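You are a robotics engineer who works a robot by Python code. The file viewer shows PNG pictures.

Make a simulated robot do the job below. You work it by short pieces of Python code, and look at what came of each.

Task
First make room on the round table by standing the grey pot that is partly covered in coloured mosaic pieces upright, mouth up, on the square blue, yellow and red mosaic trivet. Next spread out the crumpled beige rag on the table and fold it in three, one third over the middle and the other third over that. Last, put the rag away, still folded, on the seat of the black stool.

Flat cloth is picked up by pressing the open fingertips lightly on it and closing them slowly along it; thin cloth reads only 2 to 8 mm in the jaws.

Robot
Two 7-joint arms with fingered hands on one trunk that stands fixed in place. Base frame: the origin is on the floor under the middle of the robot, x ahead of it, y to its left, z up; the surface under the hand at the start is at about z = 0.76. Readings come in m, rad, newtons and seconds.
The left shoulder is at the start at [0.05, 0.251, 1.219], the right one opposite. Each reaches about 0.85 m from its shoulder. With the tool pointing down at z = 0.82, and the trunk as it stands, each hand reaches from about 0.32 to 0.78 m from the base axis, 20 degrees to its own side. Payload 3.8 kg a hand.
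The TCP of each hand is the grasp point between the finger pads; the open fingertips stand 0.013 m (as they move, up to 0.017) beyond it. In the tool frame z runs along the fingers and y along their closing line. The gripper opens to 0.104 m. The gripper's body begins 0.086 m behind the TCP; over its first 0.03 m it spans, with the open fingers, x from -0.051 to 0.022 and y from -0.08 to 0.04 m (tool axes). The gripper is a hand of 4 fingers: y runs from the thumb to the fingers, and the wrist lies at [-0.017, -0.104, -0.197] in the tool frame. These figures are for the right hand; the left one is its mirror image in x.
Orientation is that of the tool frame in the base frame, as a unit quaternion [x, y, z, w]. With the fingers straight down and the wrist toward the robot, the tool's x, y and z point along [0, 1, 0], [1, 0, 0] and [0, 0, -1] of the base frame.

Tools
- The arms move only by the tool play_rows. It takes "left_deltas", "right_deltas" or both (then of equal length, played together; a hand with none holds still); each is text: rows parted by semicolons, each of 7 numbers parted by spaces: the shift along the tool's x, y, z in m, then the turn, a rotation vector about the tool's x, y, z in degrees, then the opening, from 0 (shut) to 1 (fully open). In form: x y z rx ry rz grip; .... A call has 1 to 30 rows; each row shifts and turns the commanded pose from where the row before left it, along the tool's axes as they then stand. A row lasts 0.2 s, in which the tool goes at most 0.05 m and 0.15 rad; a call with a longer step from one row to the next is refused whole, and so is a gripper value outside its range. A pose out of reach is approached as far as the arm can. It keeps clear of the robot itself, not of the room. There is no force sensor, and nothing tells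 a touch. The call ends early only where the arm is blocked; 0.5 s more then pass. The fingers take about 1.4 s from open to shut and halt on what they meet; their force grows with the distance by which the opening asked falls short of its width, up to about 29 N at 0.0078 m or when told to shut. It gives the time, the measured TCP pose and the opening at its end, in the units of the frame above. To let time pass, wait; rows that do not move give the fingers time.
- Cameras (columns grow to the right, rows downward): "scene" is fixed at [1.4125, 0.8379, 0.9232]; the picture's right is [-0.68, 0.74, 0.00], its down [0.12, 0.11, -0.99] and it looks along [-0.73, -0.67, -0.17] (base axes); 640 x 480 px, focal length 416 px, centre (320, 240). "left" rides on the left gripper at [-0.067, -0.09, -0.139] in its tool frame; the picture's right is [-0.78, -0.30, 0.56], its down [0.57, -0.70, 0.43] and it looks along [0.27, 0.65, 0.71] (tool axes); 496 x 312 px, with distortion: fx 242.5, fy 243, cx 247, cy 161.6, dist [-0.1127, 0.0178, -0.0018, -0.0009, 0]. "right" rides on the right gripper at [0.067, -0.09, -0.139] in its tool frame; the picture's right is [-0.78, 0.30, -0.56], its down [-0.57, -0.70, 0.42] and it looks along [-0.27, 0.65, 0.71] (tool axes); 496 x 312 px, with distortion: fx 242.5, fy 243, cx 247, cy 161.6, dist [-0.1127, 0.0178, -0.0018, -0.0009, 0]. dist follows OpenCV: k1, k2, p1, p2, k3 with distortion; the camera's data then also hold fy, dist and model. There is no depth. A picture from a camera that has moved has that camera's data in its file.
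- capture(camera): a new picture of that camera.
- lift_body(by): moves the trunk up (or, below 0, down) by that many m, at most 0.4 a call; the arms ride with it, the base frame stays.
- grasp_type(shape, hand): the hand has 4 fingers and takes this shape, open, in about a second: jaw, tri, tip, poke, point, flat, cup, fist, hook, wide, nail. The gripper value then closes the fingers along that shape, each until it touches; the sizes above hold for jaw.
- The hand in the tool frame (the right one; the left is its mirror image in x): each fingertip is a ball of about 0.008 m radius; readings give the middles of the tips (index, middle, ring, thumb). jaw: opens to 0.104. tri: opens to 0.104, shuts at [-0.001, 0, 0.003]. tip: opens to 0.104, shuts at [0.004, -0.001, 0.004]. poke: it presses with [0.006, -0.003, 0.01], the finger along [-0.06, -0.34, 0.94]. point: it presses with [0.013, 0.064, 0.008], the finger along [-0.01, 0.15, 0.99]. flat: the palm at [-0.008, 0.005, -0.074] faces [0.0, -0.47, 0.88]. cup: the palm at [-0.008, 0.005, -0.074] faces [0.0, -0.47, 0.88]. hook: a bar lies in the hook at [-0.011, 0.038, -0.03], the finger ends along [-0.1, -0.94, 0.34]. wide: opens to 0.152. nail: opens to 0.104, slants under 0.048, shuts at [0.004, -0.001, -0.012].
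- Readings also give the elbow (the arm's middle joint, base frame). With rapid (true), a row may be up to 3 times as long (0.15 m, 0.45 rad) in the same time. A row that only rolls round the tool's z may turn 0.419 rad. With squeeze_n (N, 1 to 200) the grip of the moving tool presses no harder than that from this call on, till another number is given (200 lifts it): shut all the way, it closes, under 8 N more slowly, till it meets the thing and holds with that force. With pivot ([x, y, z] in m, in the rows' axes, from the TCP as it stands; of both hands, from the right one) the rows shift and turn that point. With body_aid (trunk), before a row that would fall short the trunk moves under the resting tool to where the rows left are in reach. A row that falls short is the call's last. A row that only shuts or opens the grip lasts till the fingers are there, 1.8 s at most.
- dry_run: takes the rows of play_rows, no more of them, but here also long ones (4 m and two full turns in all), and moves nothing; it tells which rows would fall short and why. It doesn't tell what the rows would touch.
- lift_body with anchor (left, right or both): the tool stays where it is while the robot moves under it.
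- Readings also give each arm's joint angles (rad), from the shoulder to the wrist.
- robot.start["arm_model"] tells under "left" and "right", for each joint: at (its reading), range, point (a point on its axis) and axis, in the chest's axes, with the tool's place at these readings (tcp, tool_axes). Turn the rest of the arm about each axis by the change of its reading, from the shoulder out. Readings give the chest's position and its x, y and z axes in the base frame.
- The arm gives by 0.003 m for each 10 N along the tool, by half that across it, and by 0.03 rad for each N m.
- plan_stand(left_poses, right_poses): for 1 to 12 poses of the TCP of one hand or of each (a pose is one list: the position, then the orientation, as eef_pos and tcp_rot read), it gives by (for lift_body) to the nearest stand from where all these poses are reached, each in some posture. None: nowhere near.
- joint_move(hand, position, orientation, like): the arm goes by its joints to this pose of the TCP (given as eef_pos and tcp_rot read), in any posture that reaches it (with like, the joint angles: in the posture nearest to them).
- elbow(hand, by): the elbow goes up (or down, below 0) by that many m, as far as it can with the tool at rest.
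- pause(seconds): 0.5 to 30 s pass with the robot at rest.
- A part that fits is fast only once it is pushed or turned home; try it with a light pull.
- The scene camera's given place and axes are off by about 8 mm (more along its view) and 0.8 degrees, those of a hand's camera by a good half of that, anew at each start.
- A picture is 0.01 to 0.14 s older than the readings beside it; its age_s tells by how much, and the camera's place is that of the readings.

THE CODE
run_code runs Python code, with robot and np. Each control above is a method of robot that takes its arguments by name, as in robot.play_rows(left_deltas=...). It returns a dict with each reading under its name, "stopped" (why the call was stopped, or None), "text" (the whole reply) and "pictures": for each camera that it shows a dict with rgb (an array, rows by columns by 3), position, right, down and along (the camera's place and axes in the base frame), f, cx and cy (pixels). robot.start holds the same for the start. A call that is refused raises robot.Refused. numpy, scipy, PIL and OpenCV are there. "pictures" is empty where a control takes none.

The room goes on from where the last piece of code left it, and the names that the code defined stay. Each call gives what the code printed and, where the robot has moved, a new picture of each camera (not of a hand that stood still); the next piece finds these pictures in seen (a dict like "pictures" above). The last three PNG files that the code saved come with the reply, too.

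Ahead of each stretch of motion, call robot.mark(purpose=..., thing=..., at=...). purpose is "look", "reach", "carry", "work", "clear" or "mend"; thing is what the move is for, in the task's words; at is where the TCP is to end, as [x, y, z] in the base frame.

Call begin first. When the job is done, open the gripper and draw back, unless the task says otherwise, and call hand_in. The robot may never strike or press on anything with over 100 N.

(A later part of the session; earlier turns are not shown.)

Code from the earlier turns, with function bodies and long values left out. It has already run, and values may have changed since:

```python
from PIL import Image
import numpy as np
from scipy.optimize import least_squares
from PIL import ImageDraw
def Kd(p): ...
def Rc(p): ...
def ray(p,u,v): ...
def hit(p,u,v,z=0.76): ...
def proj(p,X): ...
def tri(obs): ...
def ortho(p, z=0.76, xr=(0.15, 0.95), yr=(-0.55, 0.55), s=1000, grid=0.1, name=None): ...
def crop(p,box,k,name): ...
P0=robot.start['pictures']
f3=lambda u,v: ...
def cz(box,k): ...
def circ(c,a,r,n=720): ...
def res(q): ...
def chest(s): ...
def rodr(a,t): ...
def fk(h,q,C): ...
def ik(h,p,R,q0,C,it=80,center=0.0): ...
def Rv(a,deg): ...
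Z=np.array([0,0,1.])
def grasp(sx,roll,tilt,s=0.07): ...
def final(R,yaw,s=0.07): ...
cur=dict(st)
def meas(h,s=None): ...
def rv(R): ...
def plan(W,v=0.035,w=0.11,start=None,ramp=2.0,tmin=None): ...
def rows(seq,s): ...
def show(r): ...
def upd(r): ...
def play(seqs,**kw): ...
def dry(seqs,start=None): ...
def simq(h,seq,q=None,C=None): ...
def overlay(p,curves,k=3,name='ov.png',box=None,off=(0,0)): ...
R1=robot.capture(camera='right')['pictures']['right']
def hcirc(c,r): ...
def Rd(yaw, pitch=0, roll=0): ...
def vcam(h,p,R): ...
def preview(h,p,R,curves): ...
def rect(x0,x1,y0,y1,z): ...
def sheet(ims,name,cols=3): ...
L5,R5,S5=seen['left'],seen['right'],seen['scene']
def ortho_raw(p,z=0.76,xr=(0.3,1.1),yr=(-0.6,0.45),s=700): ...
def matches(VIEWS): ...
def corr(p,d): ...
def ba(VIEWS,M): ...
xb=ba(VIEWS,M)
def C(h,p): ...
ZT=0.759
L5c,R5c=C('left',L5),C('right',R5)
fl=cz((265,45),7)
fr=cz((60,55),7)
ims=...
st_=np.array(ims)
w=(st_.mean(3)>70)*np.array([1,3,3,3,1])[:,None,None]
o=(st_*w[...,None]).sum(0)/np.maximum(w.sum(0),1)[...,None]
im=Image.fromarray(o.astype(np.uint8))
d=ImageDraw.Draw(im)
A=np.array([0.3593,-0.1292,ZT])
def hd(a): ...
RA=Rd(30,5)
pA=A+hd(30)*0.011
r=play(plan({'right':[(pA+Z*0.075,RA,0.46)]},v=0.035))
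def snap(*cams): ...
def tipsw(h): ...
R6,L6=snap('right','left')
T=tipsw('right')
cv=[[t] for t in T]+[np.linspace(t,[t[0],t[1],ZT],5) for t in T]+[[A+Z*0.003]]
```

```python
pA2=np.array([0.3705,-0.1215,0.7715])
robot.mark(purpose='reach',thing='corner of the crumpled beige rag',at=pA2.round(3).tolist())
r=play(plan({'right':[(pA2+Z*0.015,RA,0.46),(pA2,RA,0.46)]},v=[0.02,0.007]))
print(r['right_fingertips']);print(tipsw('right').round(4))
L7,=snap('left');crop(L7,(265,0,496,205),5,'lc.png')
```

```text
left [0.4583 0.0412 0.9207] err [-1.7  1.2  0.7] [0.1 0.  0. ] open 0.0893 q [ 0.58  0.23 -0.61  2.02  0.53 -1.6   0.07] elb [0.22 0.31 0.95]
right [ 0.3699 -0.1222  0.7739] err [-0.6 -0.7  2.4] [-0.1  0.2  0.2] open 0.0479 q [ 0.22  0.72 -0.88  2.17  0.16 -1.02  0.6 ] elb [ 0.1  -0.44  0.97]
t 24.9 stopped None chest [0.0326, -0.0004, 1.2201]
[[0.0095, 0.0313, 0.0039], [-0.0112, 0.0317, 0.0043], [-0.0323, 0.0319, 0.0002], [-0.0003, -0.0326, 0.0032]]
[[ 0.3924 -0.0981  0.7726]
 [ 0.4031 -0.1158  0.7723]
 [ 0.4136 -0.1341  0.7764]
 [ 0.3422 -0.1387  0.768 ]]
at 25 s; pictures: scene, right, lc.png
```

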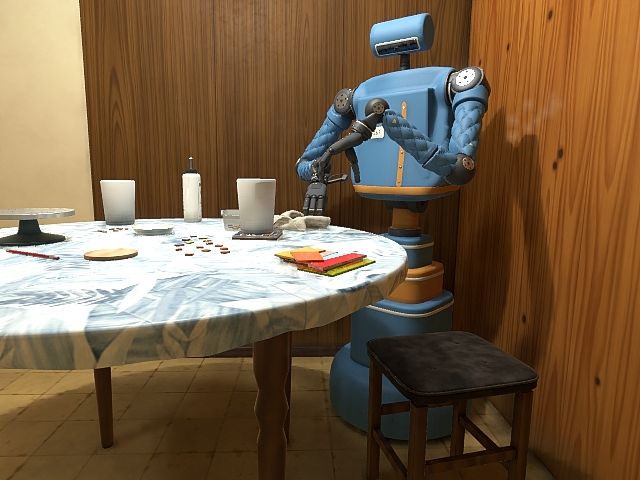

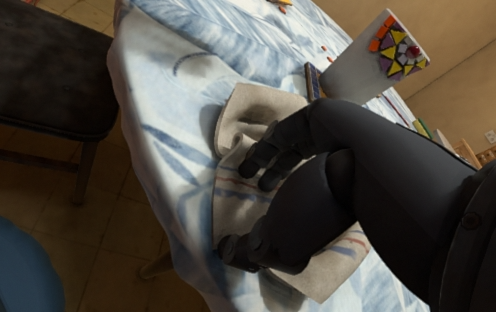

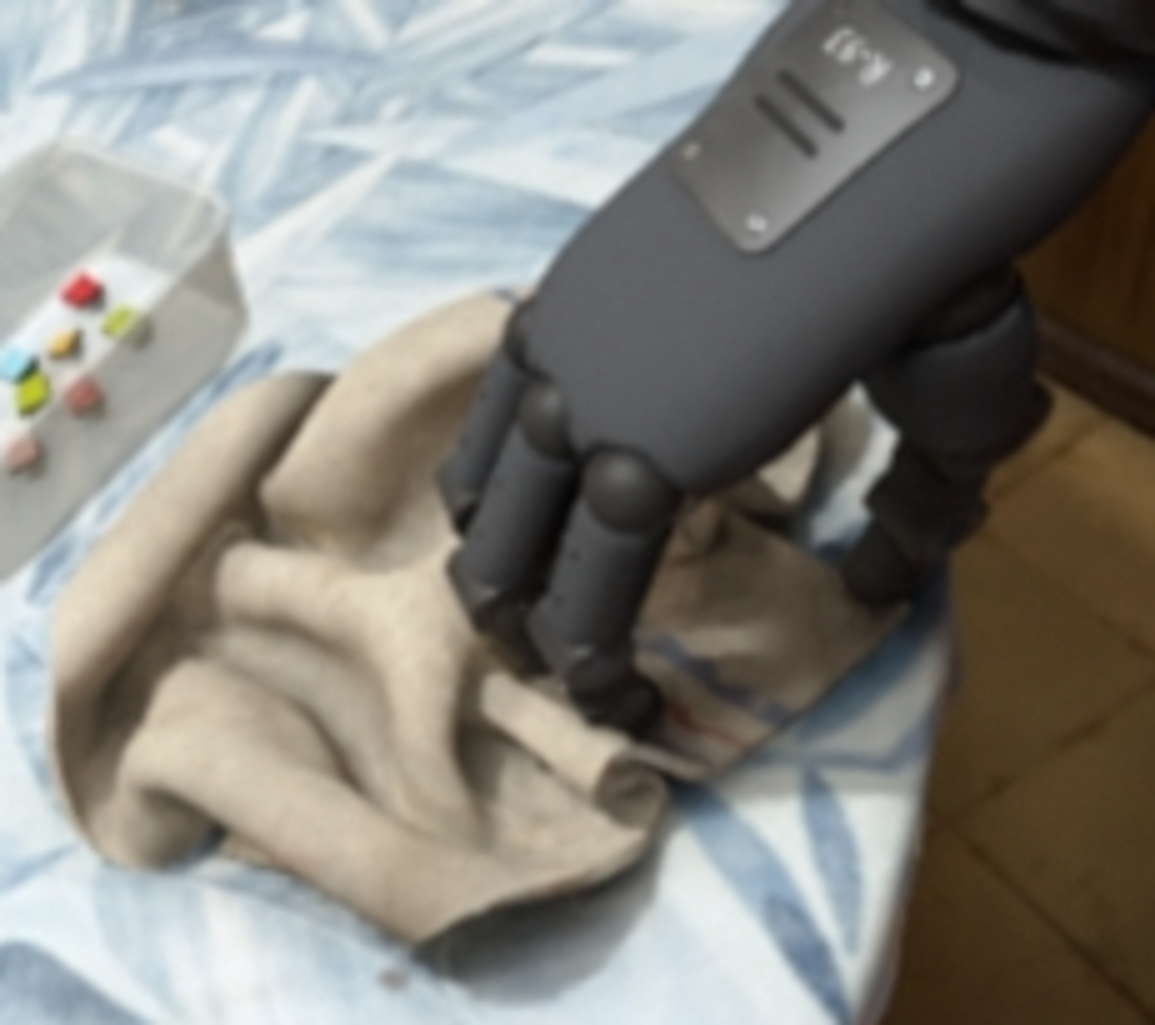

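```python
robot.mark(purpose='work',thing='pinch the corner of the beige rag',at=pA2.round(3).tolist())
sq=[(pA2-Z*0.0015*min(1,(k+1)/4),RA,g) for k,g in enumerate(np.linspace(0.46,0,9)[1:])]
sq+= [sq[-1]]*2
r=play({'right':sq})
print(r['right_fingertips']);print(tipsw('right').round(4))
L7,=snap('left');crop(L7,(265,0,496,205),5,'lc.png')
```

```text
left [0.4584 0.0411 0.9207] err [-1.6  1.1  0.7] [0.1 0.  0. ] open 0.0893 q [ 0.58  0.23 -0.61  2.02  0.53 -1.6   0.07] elb [0.22 0.31 0.95]
right [ 0.3697 -0.1217  0.7725] err [-0.8 -0.2  2.5] [ 0.3 -0.3  0. ] open 0.0117 q [ 0.2   0.71 -0.88  2.16  0.14 -1.    0.6 ] elb [ 0.1  -0.44  0.96]
t 28.4 stopped None chest [0.033, -0.0005, 1.22]
[[0.0081, 0.0132, 0.0028], [-0.0109, 0.0144, 0.0028], [-0.0303, 0.0101, -0.0001], [0.001, -0.0021, -0.0011]]
[[ 0.3772 -0.108   0.771 ]
 [ 0.3878 -0.1238  0.7711]
 [ 0.3936 -0.1429  0.7735]
 [ 0.3673 -0.1219  0.7734]]
at 28 s; pictures: scene, right, lc.png
```

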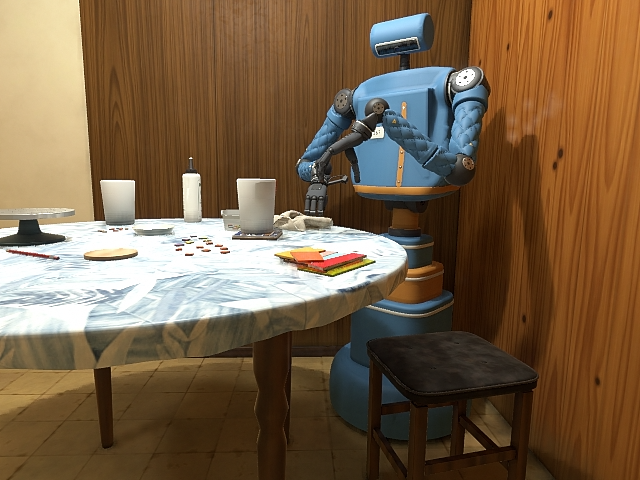

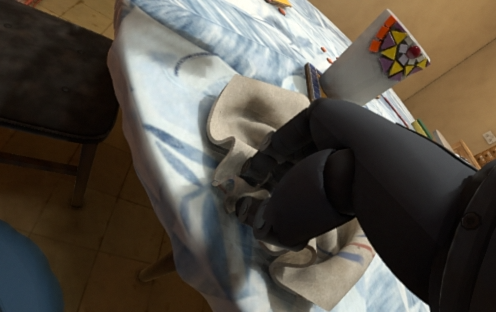

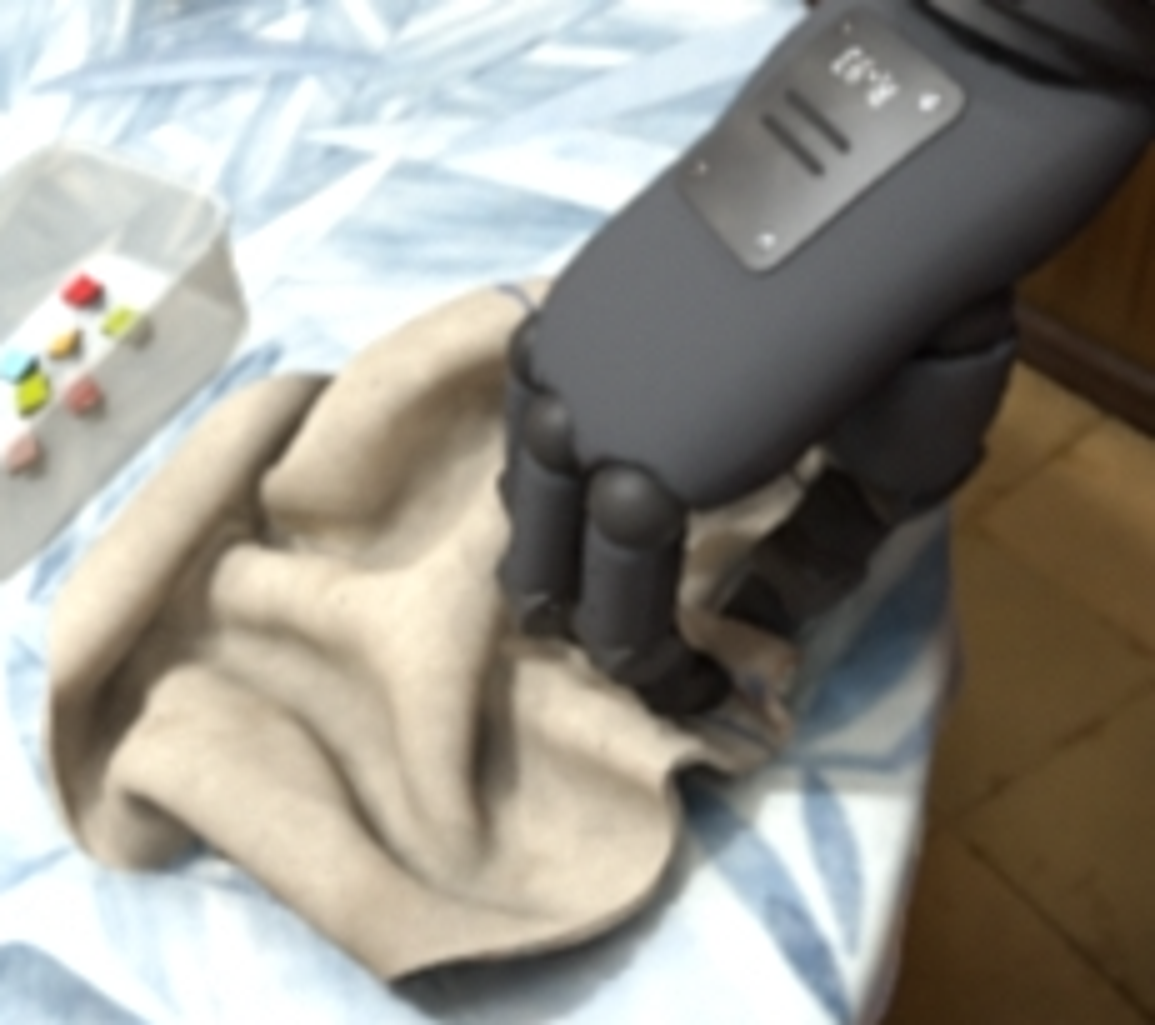

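```python
Lw=(np.array([0.47,0.17,0.95]),Rd(-65,25))
robot.mark(purpose='work',thing='lift the beige rag by its corner to shake out the folds',at=[0.46,-0.09,1.22])
sq=plan({'right':[(pA2+[0.005,0.002,0.05],RA,0),(np.array([0.43,-0.10,1.02]),Rd(32,15),0)],'left':[(np.array([0.465,0.08,0.93]),Rd(-50,6),None),(*Lw,0.6)]},v=[0.018,0.03])
r=play(sq);print(r['right_fingertips'])
```

```text
left [0.4678 0.1688 0.9493] err [-2.2 -1.2 -0.7] [0.1 0.1 0.3] open 0.0893 q [ 0.33  0.57 -0.14  1.98  1.37 -1.22 -0.69] elb [0.15 0.42 0.96]
right [ 0.4271 -0.1004  1.0184] err [-2.9 -0.4 -1.6] [0.1 0.1 0.2] open 0.0104 q [ 0.69  0.63 -0.66  2.46  0.59 -1.5   0.6 ] elb [ 0.23 -0.43  1.01]
t 32.0 stopped None chest [0.0326, 0.0013, 1.2201]
[[0.0078, 0.014, 0.0028], [-0.0109, 0.0144, 0.0028], [-0.03, 0.0091, -0.0008], [0.001, -0.0021, -0.0011]]
at 32 s; pictures: scene, right, left
```

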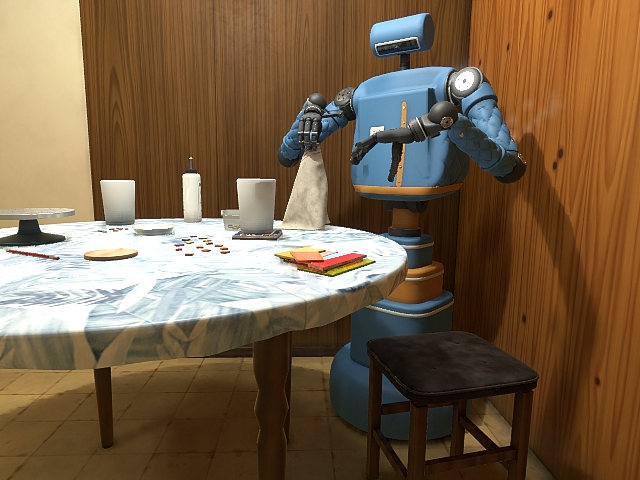

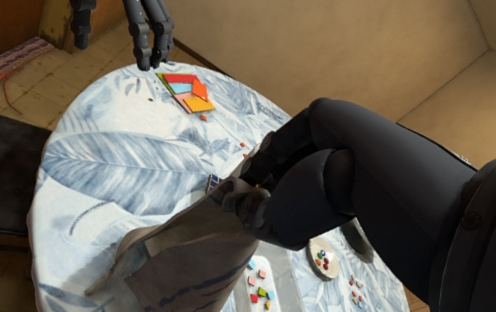

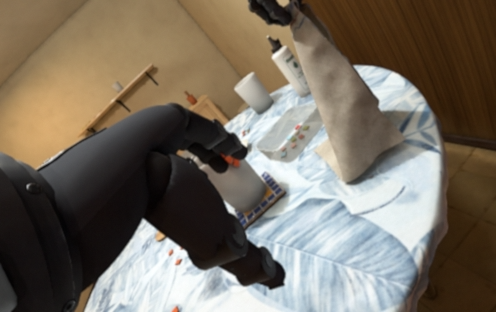

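```python
robot.mark(purpose='work',thing='lift the beige rag by its corner to shake out the folds',at=[0.46,-0.08,1.21])
r=play(plan({'right':[(np.array([0.46,-0.08,1.21]),Rd(35,30),0)]},v=0.03));print(r['right_fingertips'])
import time;time.sleep(1.0)
S8,L8,R8=snap('scene','left','right')
crop(S8,(230,60,430,250),5,'sc.png');crop(L8,(200,0,496,250),4,'lc.png');crop(R8,(0,60,330,312),4,'rc.png')
```

```text
left [0.4682 0.1687 0.9497] err [-1.8 -1.3 -0.3] [-0.   0.2  0.3] open 0.0893 q [ 0.33  0.57 -0.14  1.98  1.37 -1.23 -0.68] elb [0.15 0.42 0.96]
right [ 0.4566 -0.0799  1.2091] err [-3.4  0.1 -0.9] [0.1 0.1 0.2] open 0.0104 q [ 1.12  0.48 -0.49  2.39  0.83 -1.63  0.62] elb [ 0.31 -0.39  1.1 ]
t 34.2 stopped None chest [0.0329, 0.0015, 1.2201]
[[0.0078, 0.014, 0.0028], [-0.0109, 0.0144, 0.0028], [-0.03, 0.0091, -0.0008], [0.0007, -0.0002, -0.0005]]
at 36 s; pictures: scene, right, sc.png, lc.png, rc.png
```

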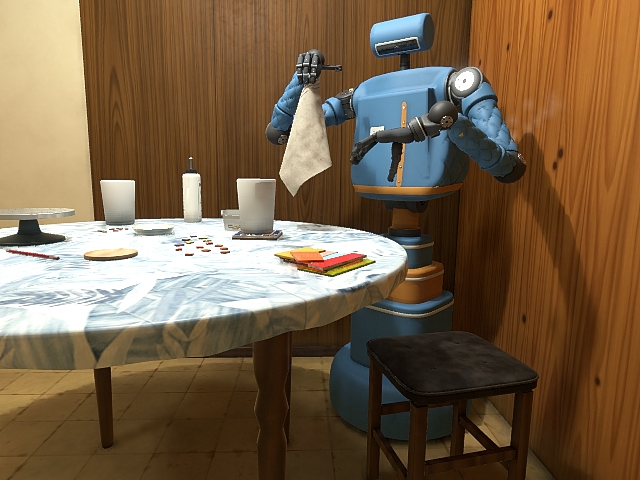

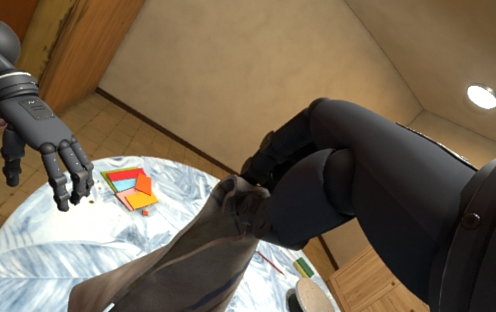

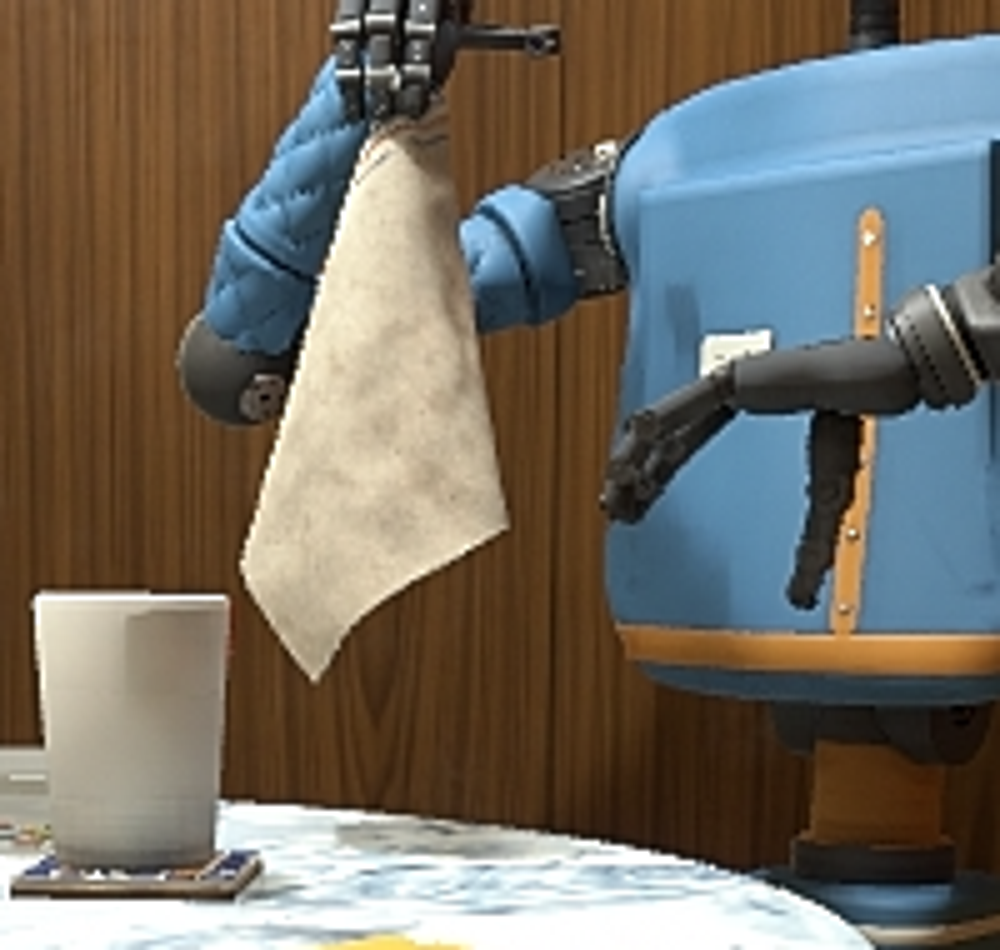

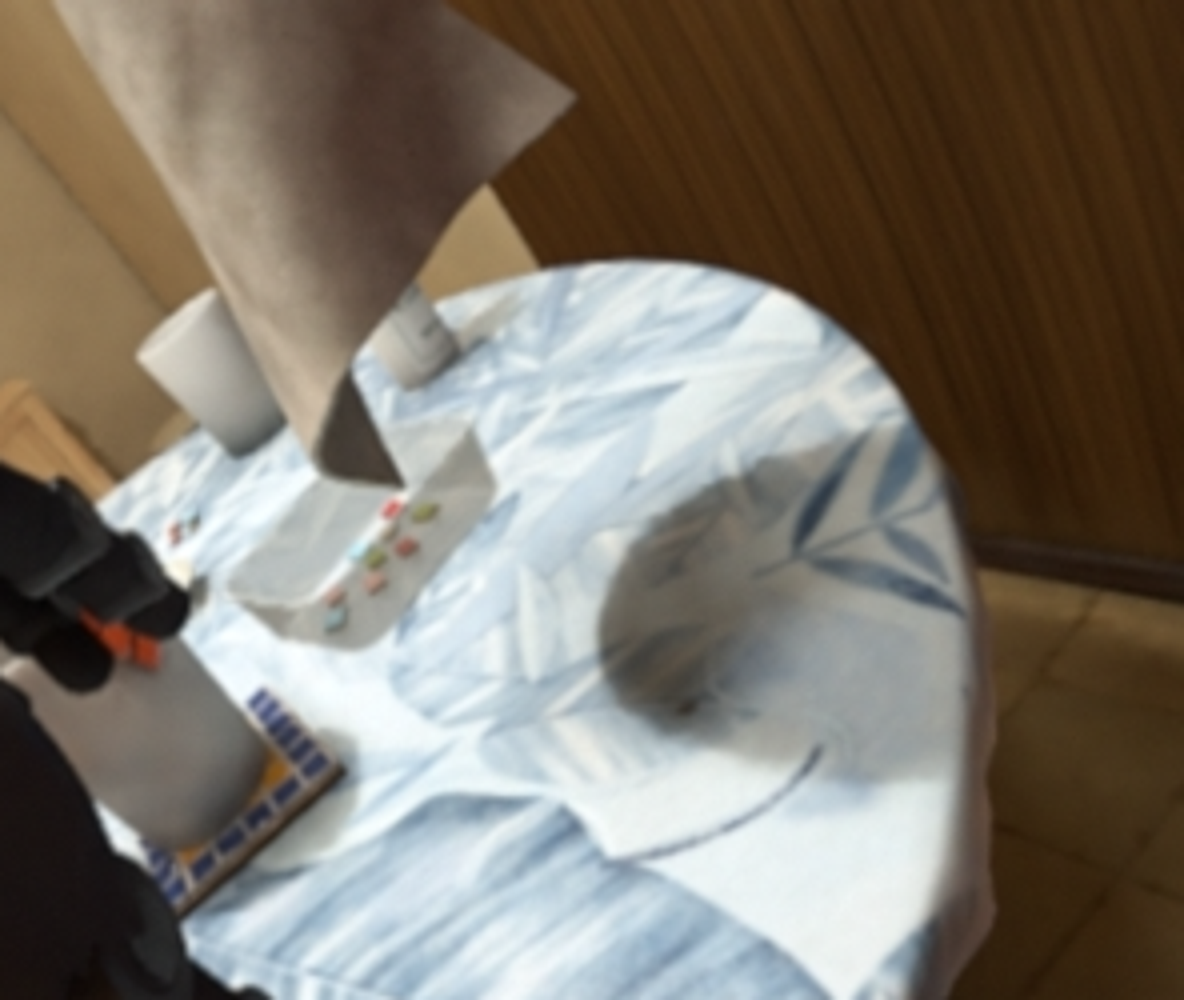

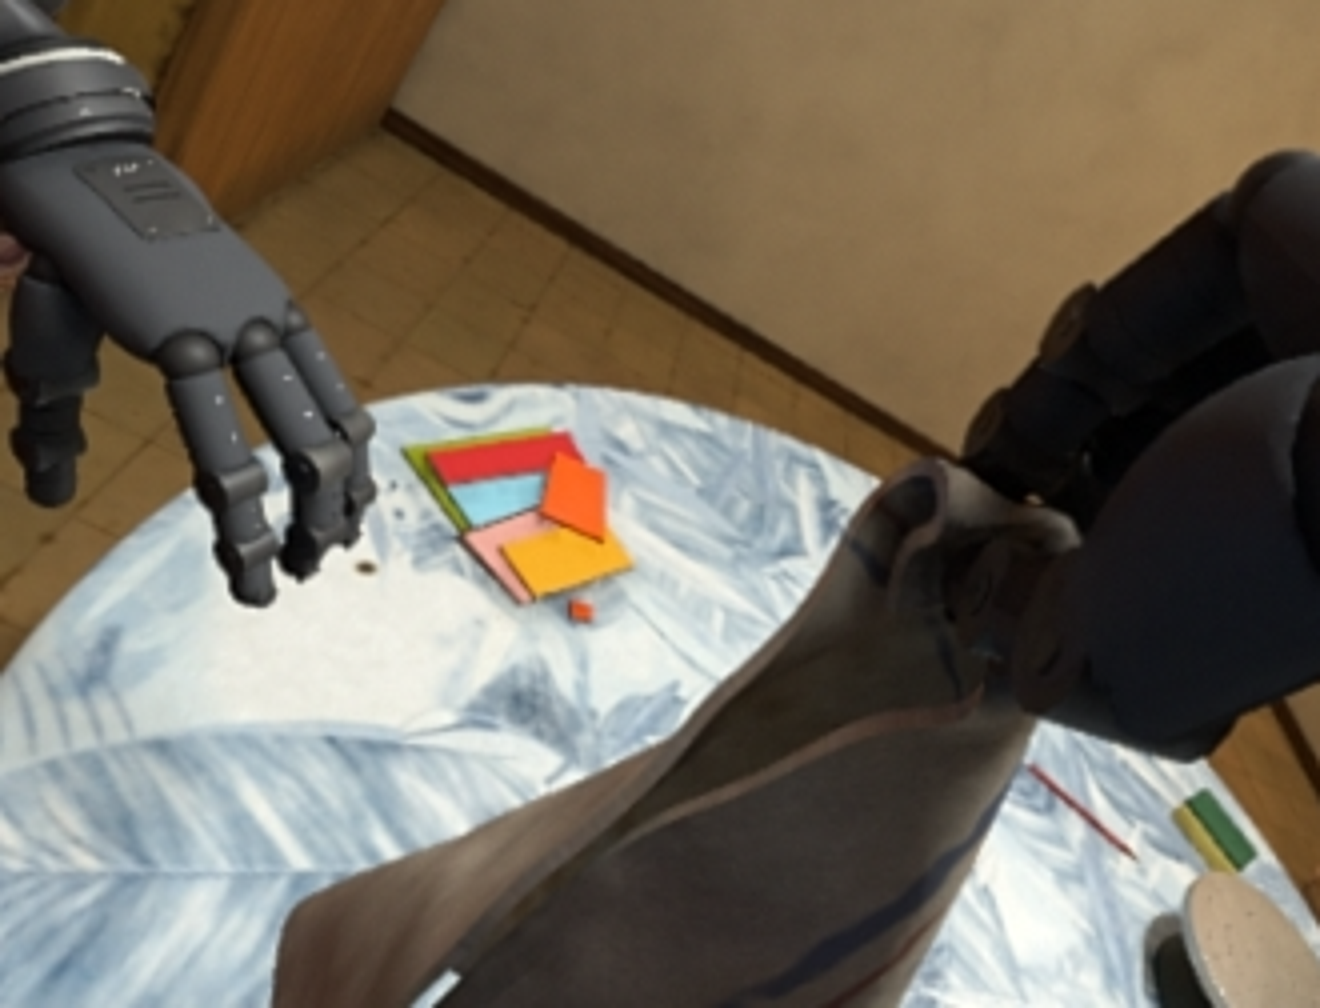

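```python
R0c=C('right',P0['right'])
W3=[hit(R0c,*f3(*a),z=ZT+0.004) for a in [(399,229),(479,214),(461,253),(424,275),(458,319),(501,300),(536,273),(506,358)]]
W3+=[hit(R0c,*f3(*a),z=ZT+0.013) for a in [(290,441),(476,441),(303,625)]]
W3+=[hit(R0c,*f3(*a),z=ZT+0.010) for a in [(231,119)]]
print(np.round(W3,3))
overlay(P0['scene'],[[w] for w in W3],k=10,box=(165,215,300,270),off=(0.5,5.6),name='ov.png')
overlay(S8,[[t] for t in np.r_[tipsw('left'),tipsw('right')]],k=9,box=(285,60,420,200),off=(0.5,7.5),name='ov2.png')
```

```text
[[ 0.9    0.09   0.763]
 [ 0.969  0.058  0.763]
 [ 0.92   0.044  0.763]
 [ 0.877  0.051  0.763]
 [ 0.862  0.009  0.763]
 [ 0.905 -0.004  0.763]
 [ 0.954 -0.01   0.763]
 [ 0.859 -0.037  0.763]
 [ 0.697  0.03   0.772]
 [ 0.775 -0.059  0.772]
 [ 0.608 -0.045  0.772]
 [ 0.883  0.231  0.769]]
at 36 s; pictures: ov.png, ov2.png
```

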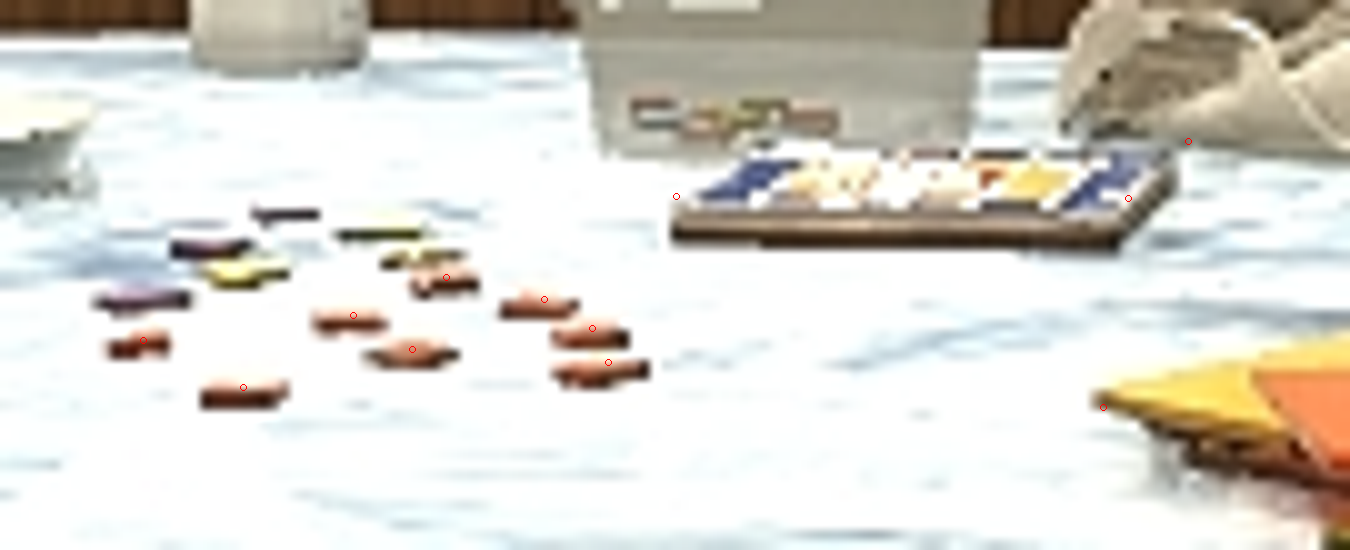

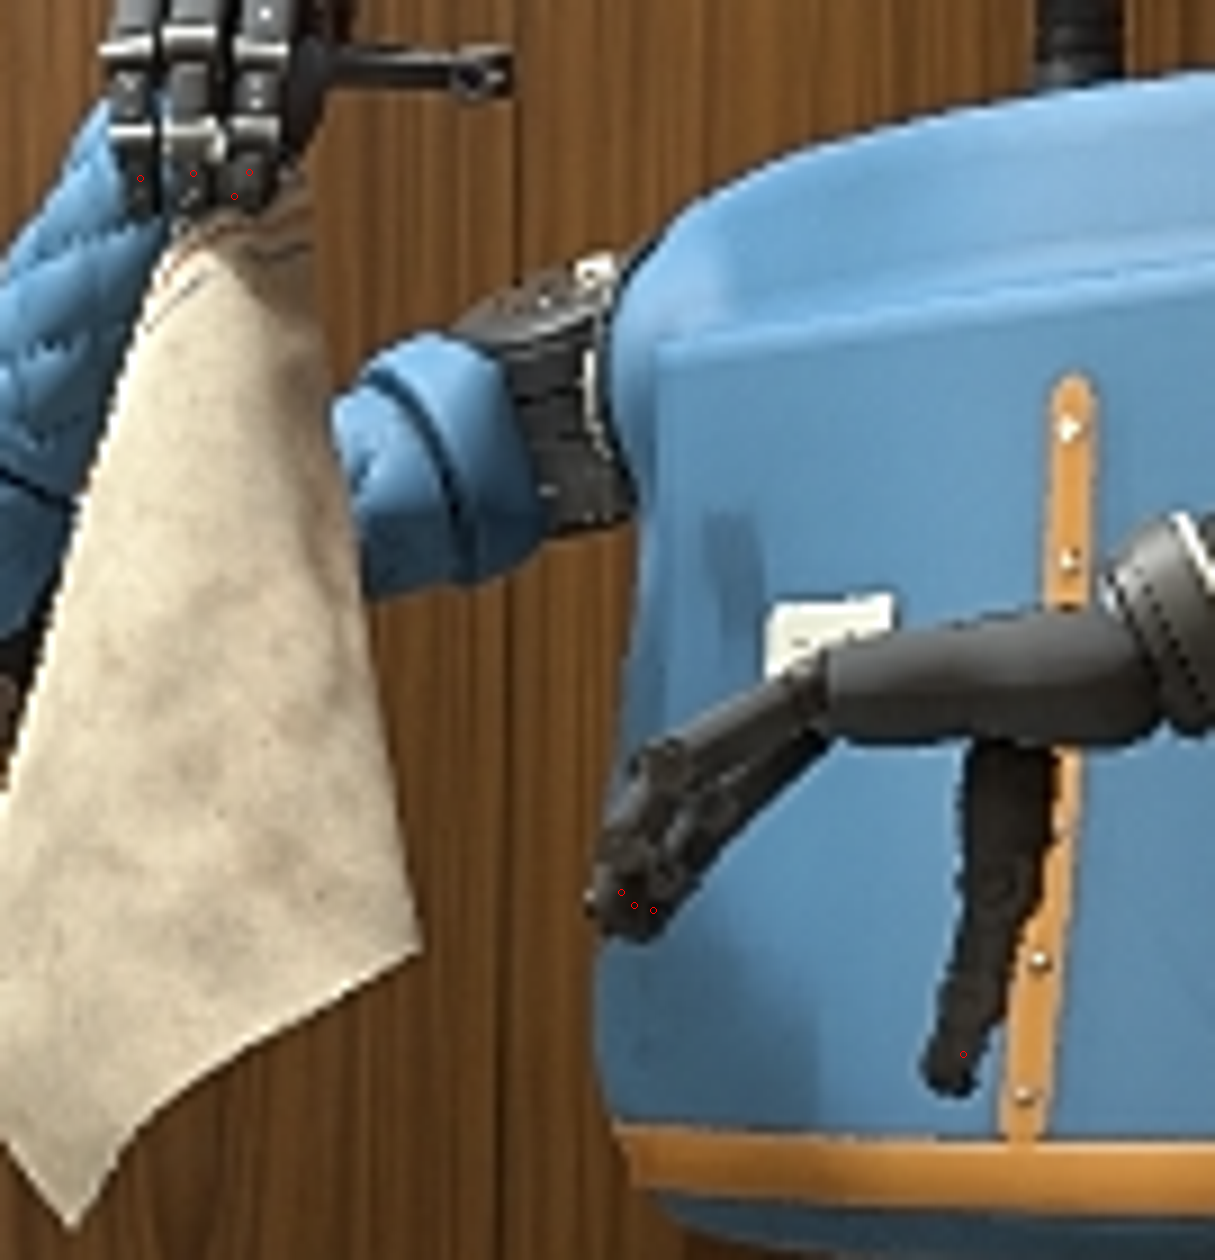

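```python
g1=cz((165,215),10);g2=cz((285,60),9)
obs=list(zip(W3[:11],[g1(*a) for a in [(602,369),(244,392),(412,352),(590,333),(540,303),(350,319),(140,343),(445,281),(1115,208),(675,205),(1175,148)]]))
TL,TR=tipsw('left'),tipsw('right')
obs+=[(TL[3],g2(950,1068)),(TR[2],g2(138,192)),(TR[1],g2(190,190)),(TR[0],g2(250,188)),(TL[0],g2(640,917))]
X=np.array([o[0] for o in obs]);U=np.array([o[1] for o in obs])
s=least_squares(lambda d:np.r_[(proj(corr(S8,d),X)-U).ravel()/0.5,d/[.006,.006,.012,.014,.014,.014]],np.zeros(6),x_scale=0.001);xs_=s.x;print(xs_.round(4),(s.fun*0.5).round(1))
def C(h,p): return corr(p,{'left':xb[:6],'right':xb[6:12],'scene':xs_}[h])
def snap(*cams): return [C(c,robot.capture(camera=c)['pictures'][c]) for c in cams]
S8,L8,R8=snap('scene','left','right')
fs=cz((230,60),5);fl=cz((200,0),4);fr=cz((0,60),4)
Dc,e=tri([(S8,*fs(508,525)),(L8,*fl(577,97))]);print('D',Dc.round(3),e)
Cc,e=tri([(S8,*fs(315,685)),(L8,*fl(403,487))]);print('C',Cc.round(3),e)
print(proj(R8,Dc),proj(R8,Cc))
# edges near D: the plane of one camera's edge line cut by the other's rays
def edge3(pa_,a0,a1,pb_,bs):
    n=np.cross(ray(pa_,*a0),ray(pa_,*a1));o=[]
    for b in bs:
        r=ray(pb_,*b);o.append(pb_['position']+r*(n@(pa_['position']-pb_['position']))/(n@r))
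    return np.array(o)
print(edge3(S8,fs(508,525),fs(480,350),L8,[fl(577,97),fl(510,48),fl(443,2)]).round(3))
print(edge3(S8,fs(508,525),fs(400,585),L8,[fl(577,97),fl(530,140),fl(487,183),fl(450,225)]).round(3))
overlay(R8,[[Dc],[Cc]],k=3,name='ov.png')
crop(S8,(260,70,350,200),9,'sc.png')
```

```text
[-0.0018 -0.002  -0.0115  0.0147  0.0042 -0.0086] [ 0.3 -0.  -0.  -0.2 -0.2  0.1 -0.2  0.1 -0.   0.2  0.1  0.   0.4 -0.1
 -0.3  0.1  0.3  0.1 -0.4 -0.2  0.1  0.4 -0.5 -0.6  0.3  0.1  0.4 -0.2
 -0.2  0.   0.1  0.1 -0.2 -0.2 -0.5  0.5  0.2 -0.3]
D [ 0.375 -0.063  0.969] [0.0048, 0.0048]
C [ 0.516 -0.098  0.865] [0.0018, 0.0018]
[[ 24.85590871 371.64287682]] [[126.69606833 352.33156627]]
[[ 0.376 -0.063  0.974]
 [ 0.385 -0.061  0.998]
 [ 0.393 -0.058  1.02 ]]
[[ 0.371 -0.022  0.982]
 [ 0.385 -0.009  0.982]
 [ 0.398 -0.     0.981]
 [ 0.411  0.005  0.978]]
at 36 s; pictures: ov.png, sc.png
```

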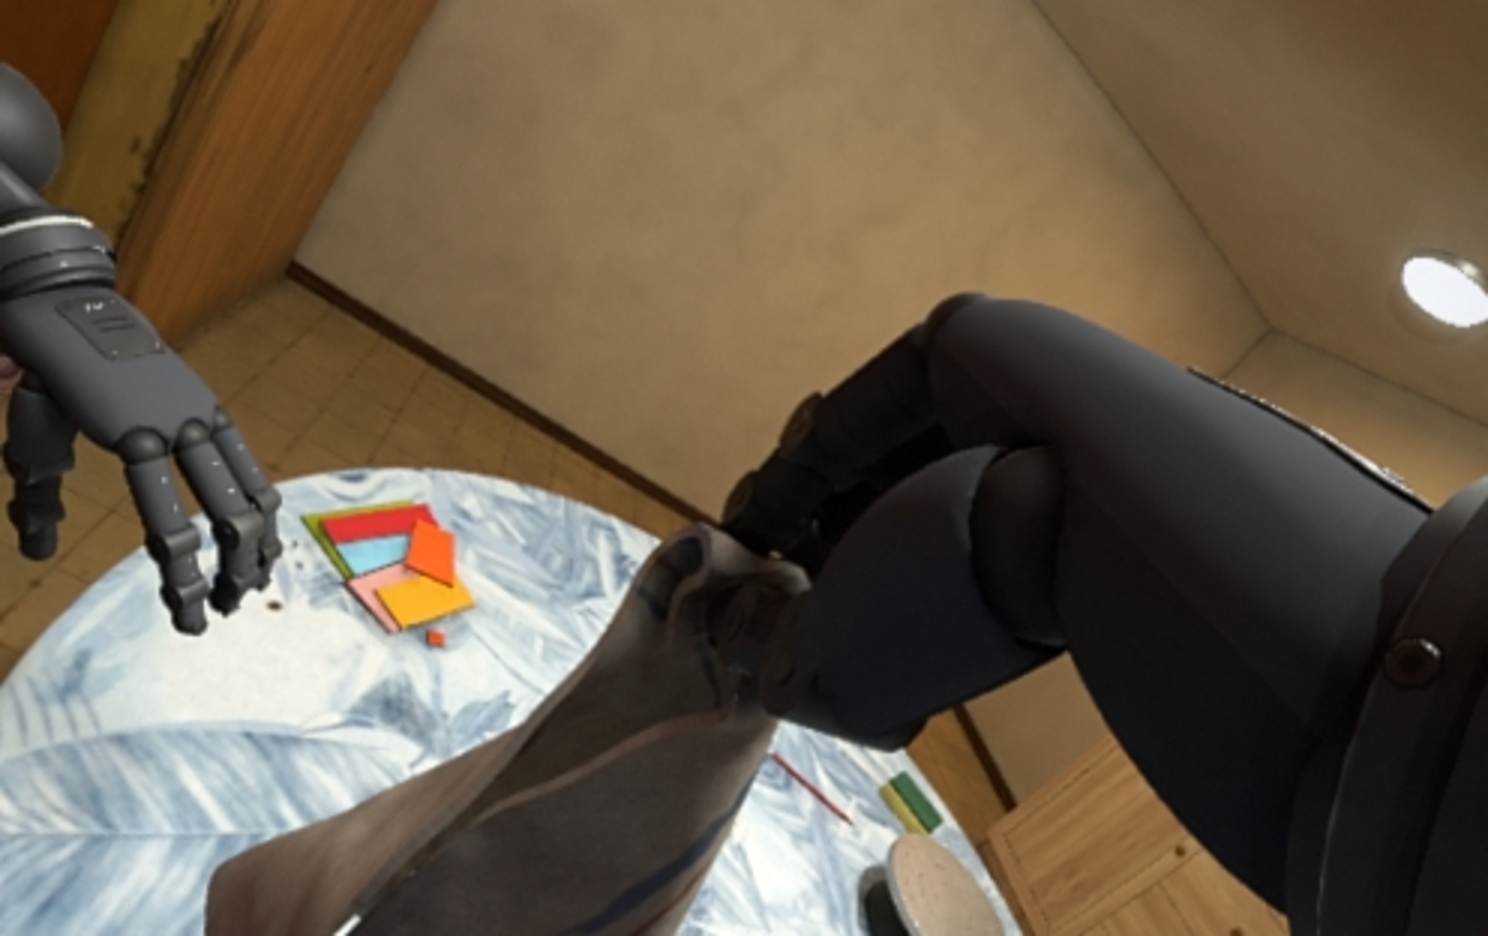

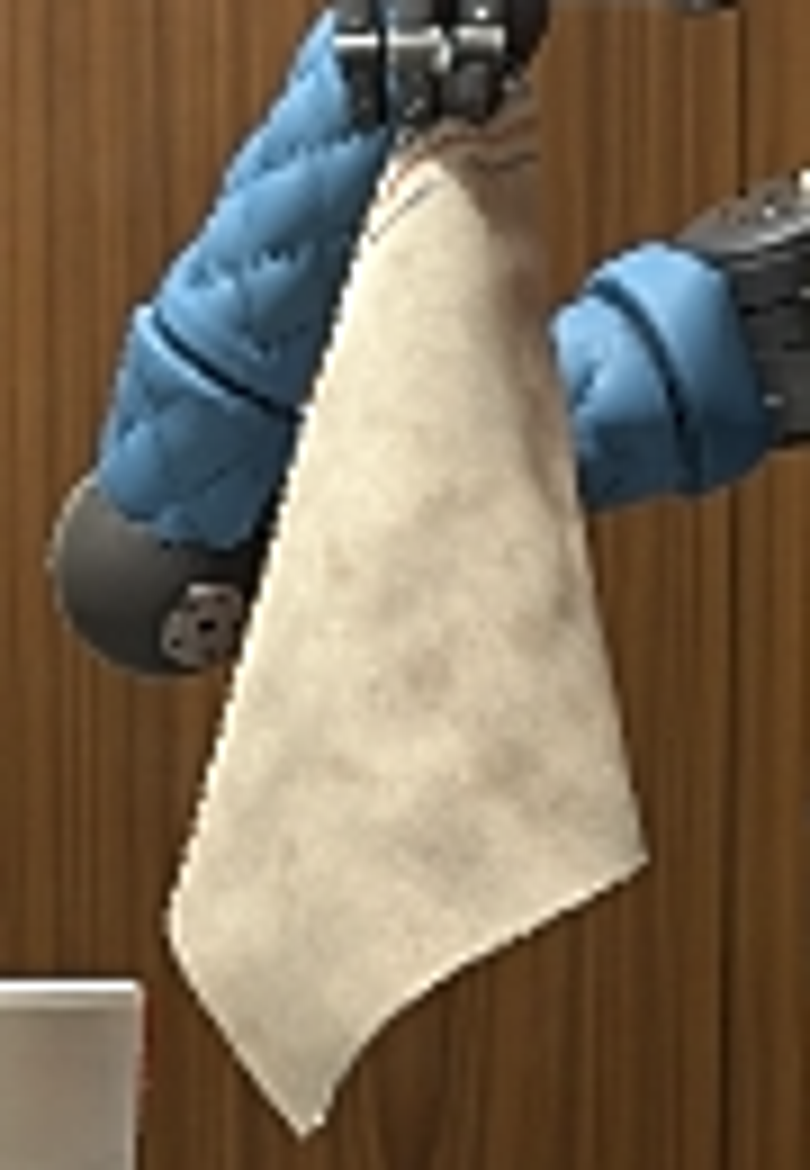

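```python
def bright(p,g=0.55):
    q=dict(p);q['rgb']=(255*(p['rgb']/255.)**g).astype(np.uint8);return q
rD=ray(L8,*fl(577,97));line=np.array([L8['position']+rD*t for t in np.linspace(0.25,0.45,21)])
print(line[::2].round(3));print(proj(R8,line[::2]).round(0));print(proj(S8,line[::2]).round(1),fs(508,525))
crop(bright(R8),(50,160,280,312),6,'rc.png')
crop(bright(L8,0.8),(200,0,380,140),7,'lc.png')
```

```text
[[ 0.366  0.029  0.992]
 [ 0.368  0.01   0.988]
 [ 0.37  -0.01   0.984]
 [ 0.372 -0.03   0.981]
 [ 0.374 -0.049  0.977]
 [ 0.376 -0.069  0.973]
 [ 0.378 -0.088  0.969]
 [ 0.38  -0.108  0.965]
 [ 0.383 -0.127  0.962]
 [ 0.385 -0.147  0.958]
 [ 0.387 -0.166  0.954]]
[[-15. 276.]
 [ -7. 295.]
 [  1. 315.]
 [ 11. 334.]
 [ 20. 355.]
 [ 30. 375.]
 [ 40. 396.]
 [ 51. 418.]
 [ 61. 440.]
 [ 72. 464.]
 [ 82. 489.]]
[[355.  155.5]
 [349.7 156.9]
 [344.4 158.2]
 [339.3 159.5]
 [334.2 160.8]
 [329.3 162. ]
 [324.4 163.3]
 [319.6 164.5]
 [314.9 165.7]
 [310.3 166.9]
 [305.7 168. ]] (331.2, 164.6)
at 36 s; pictures: rc.png, lc.png
```

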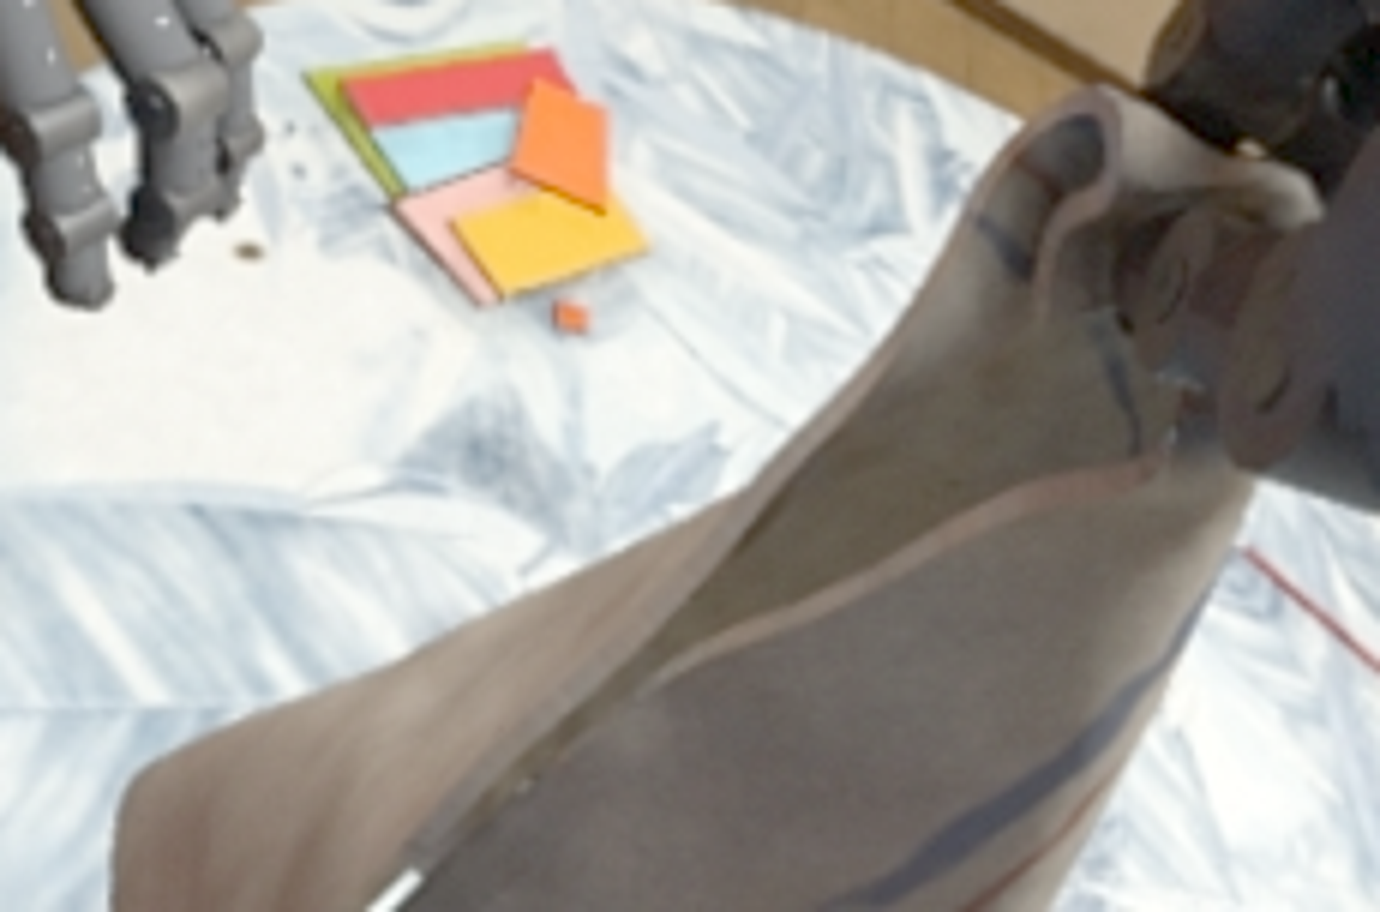

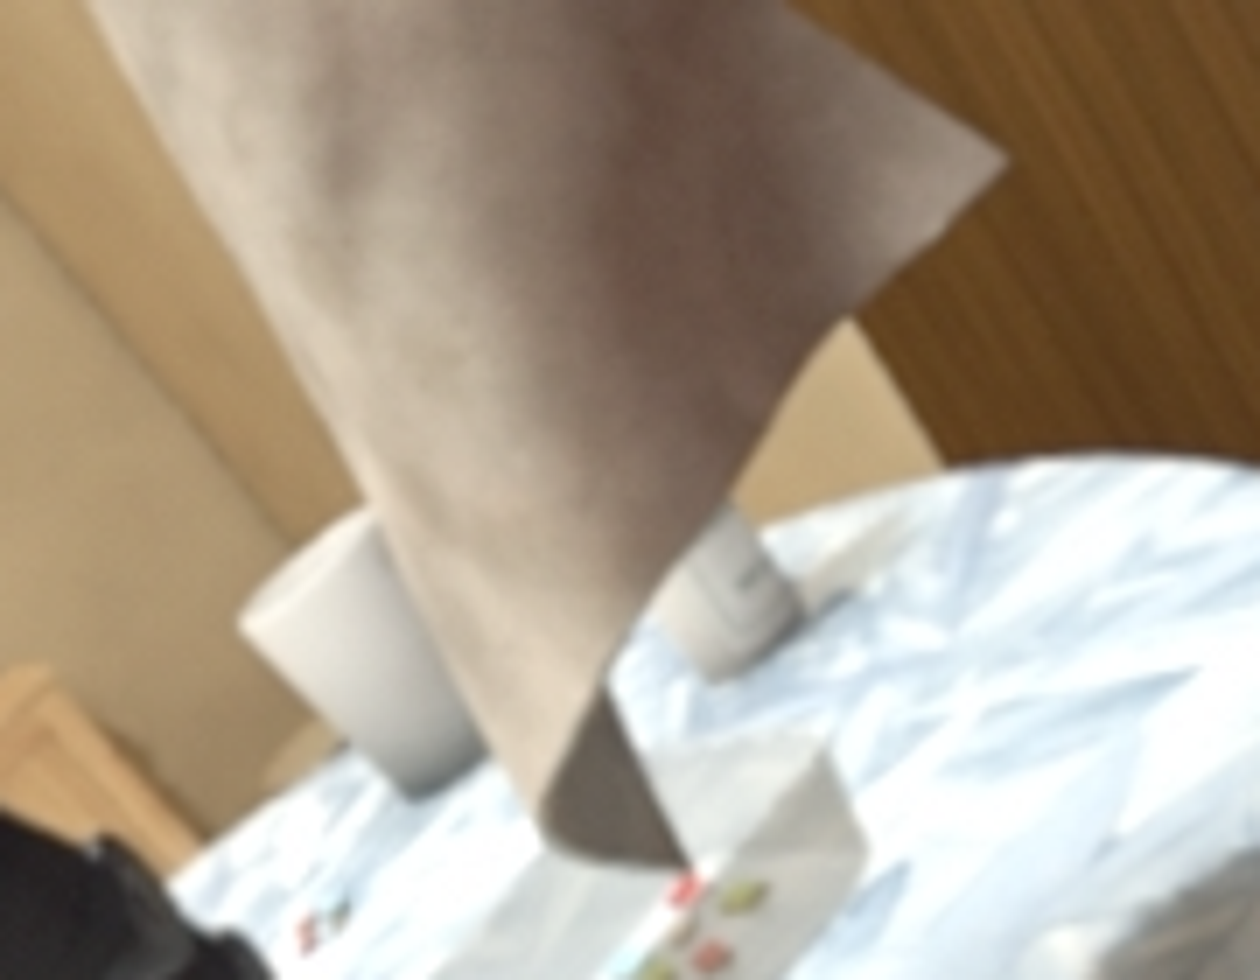

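```python
L0c=C('left',P0['left']);S0c=C('scene',P0['scene'])
R9=C('right',R8 if False else R8) if False else R8
a=ortho(R8,z=ZT,xr=(0.3,0.95),yr=(-0.2,0.48),s=1000,grid=0.05)
b=ortho(L0c,z=ZT,xr=(0.3,0.95),yr=(-0.2,0.48),s=1000,grid=0.05)
sheet([a,b],'o.png',2)
for a_,b_ in [((1046,819),(1300,1105)),((908,801),(1300,1105)),((1046,819),(1370,1027))]:
    print(tri([(L0c,*f3(*a_)),(S0c,*f3(*b_))]))
ims=[]
for zs in [0.45,0.48]:
    for p in [S0c,L0c,R6]:
        ims.append(ortho(bright(p,0.6),z=zs,xr=(0.2,0.8),yr=(0.1,0.7),s=800,grid=0.1))
sheet(ims,'st.png',3)
```

```text
(array([0.40389543, 0.31075114, 0.39354091]), [0.0323, 0.0323])
(array([0.48103714, 0.38289227, 0.44315759]), [0.0012, 0.0012])
(array([0.38057505, 0.32815593, 0.4699531 ]), [0.065, 0.065])
at 36 s; pictures: o.png, st.png
```

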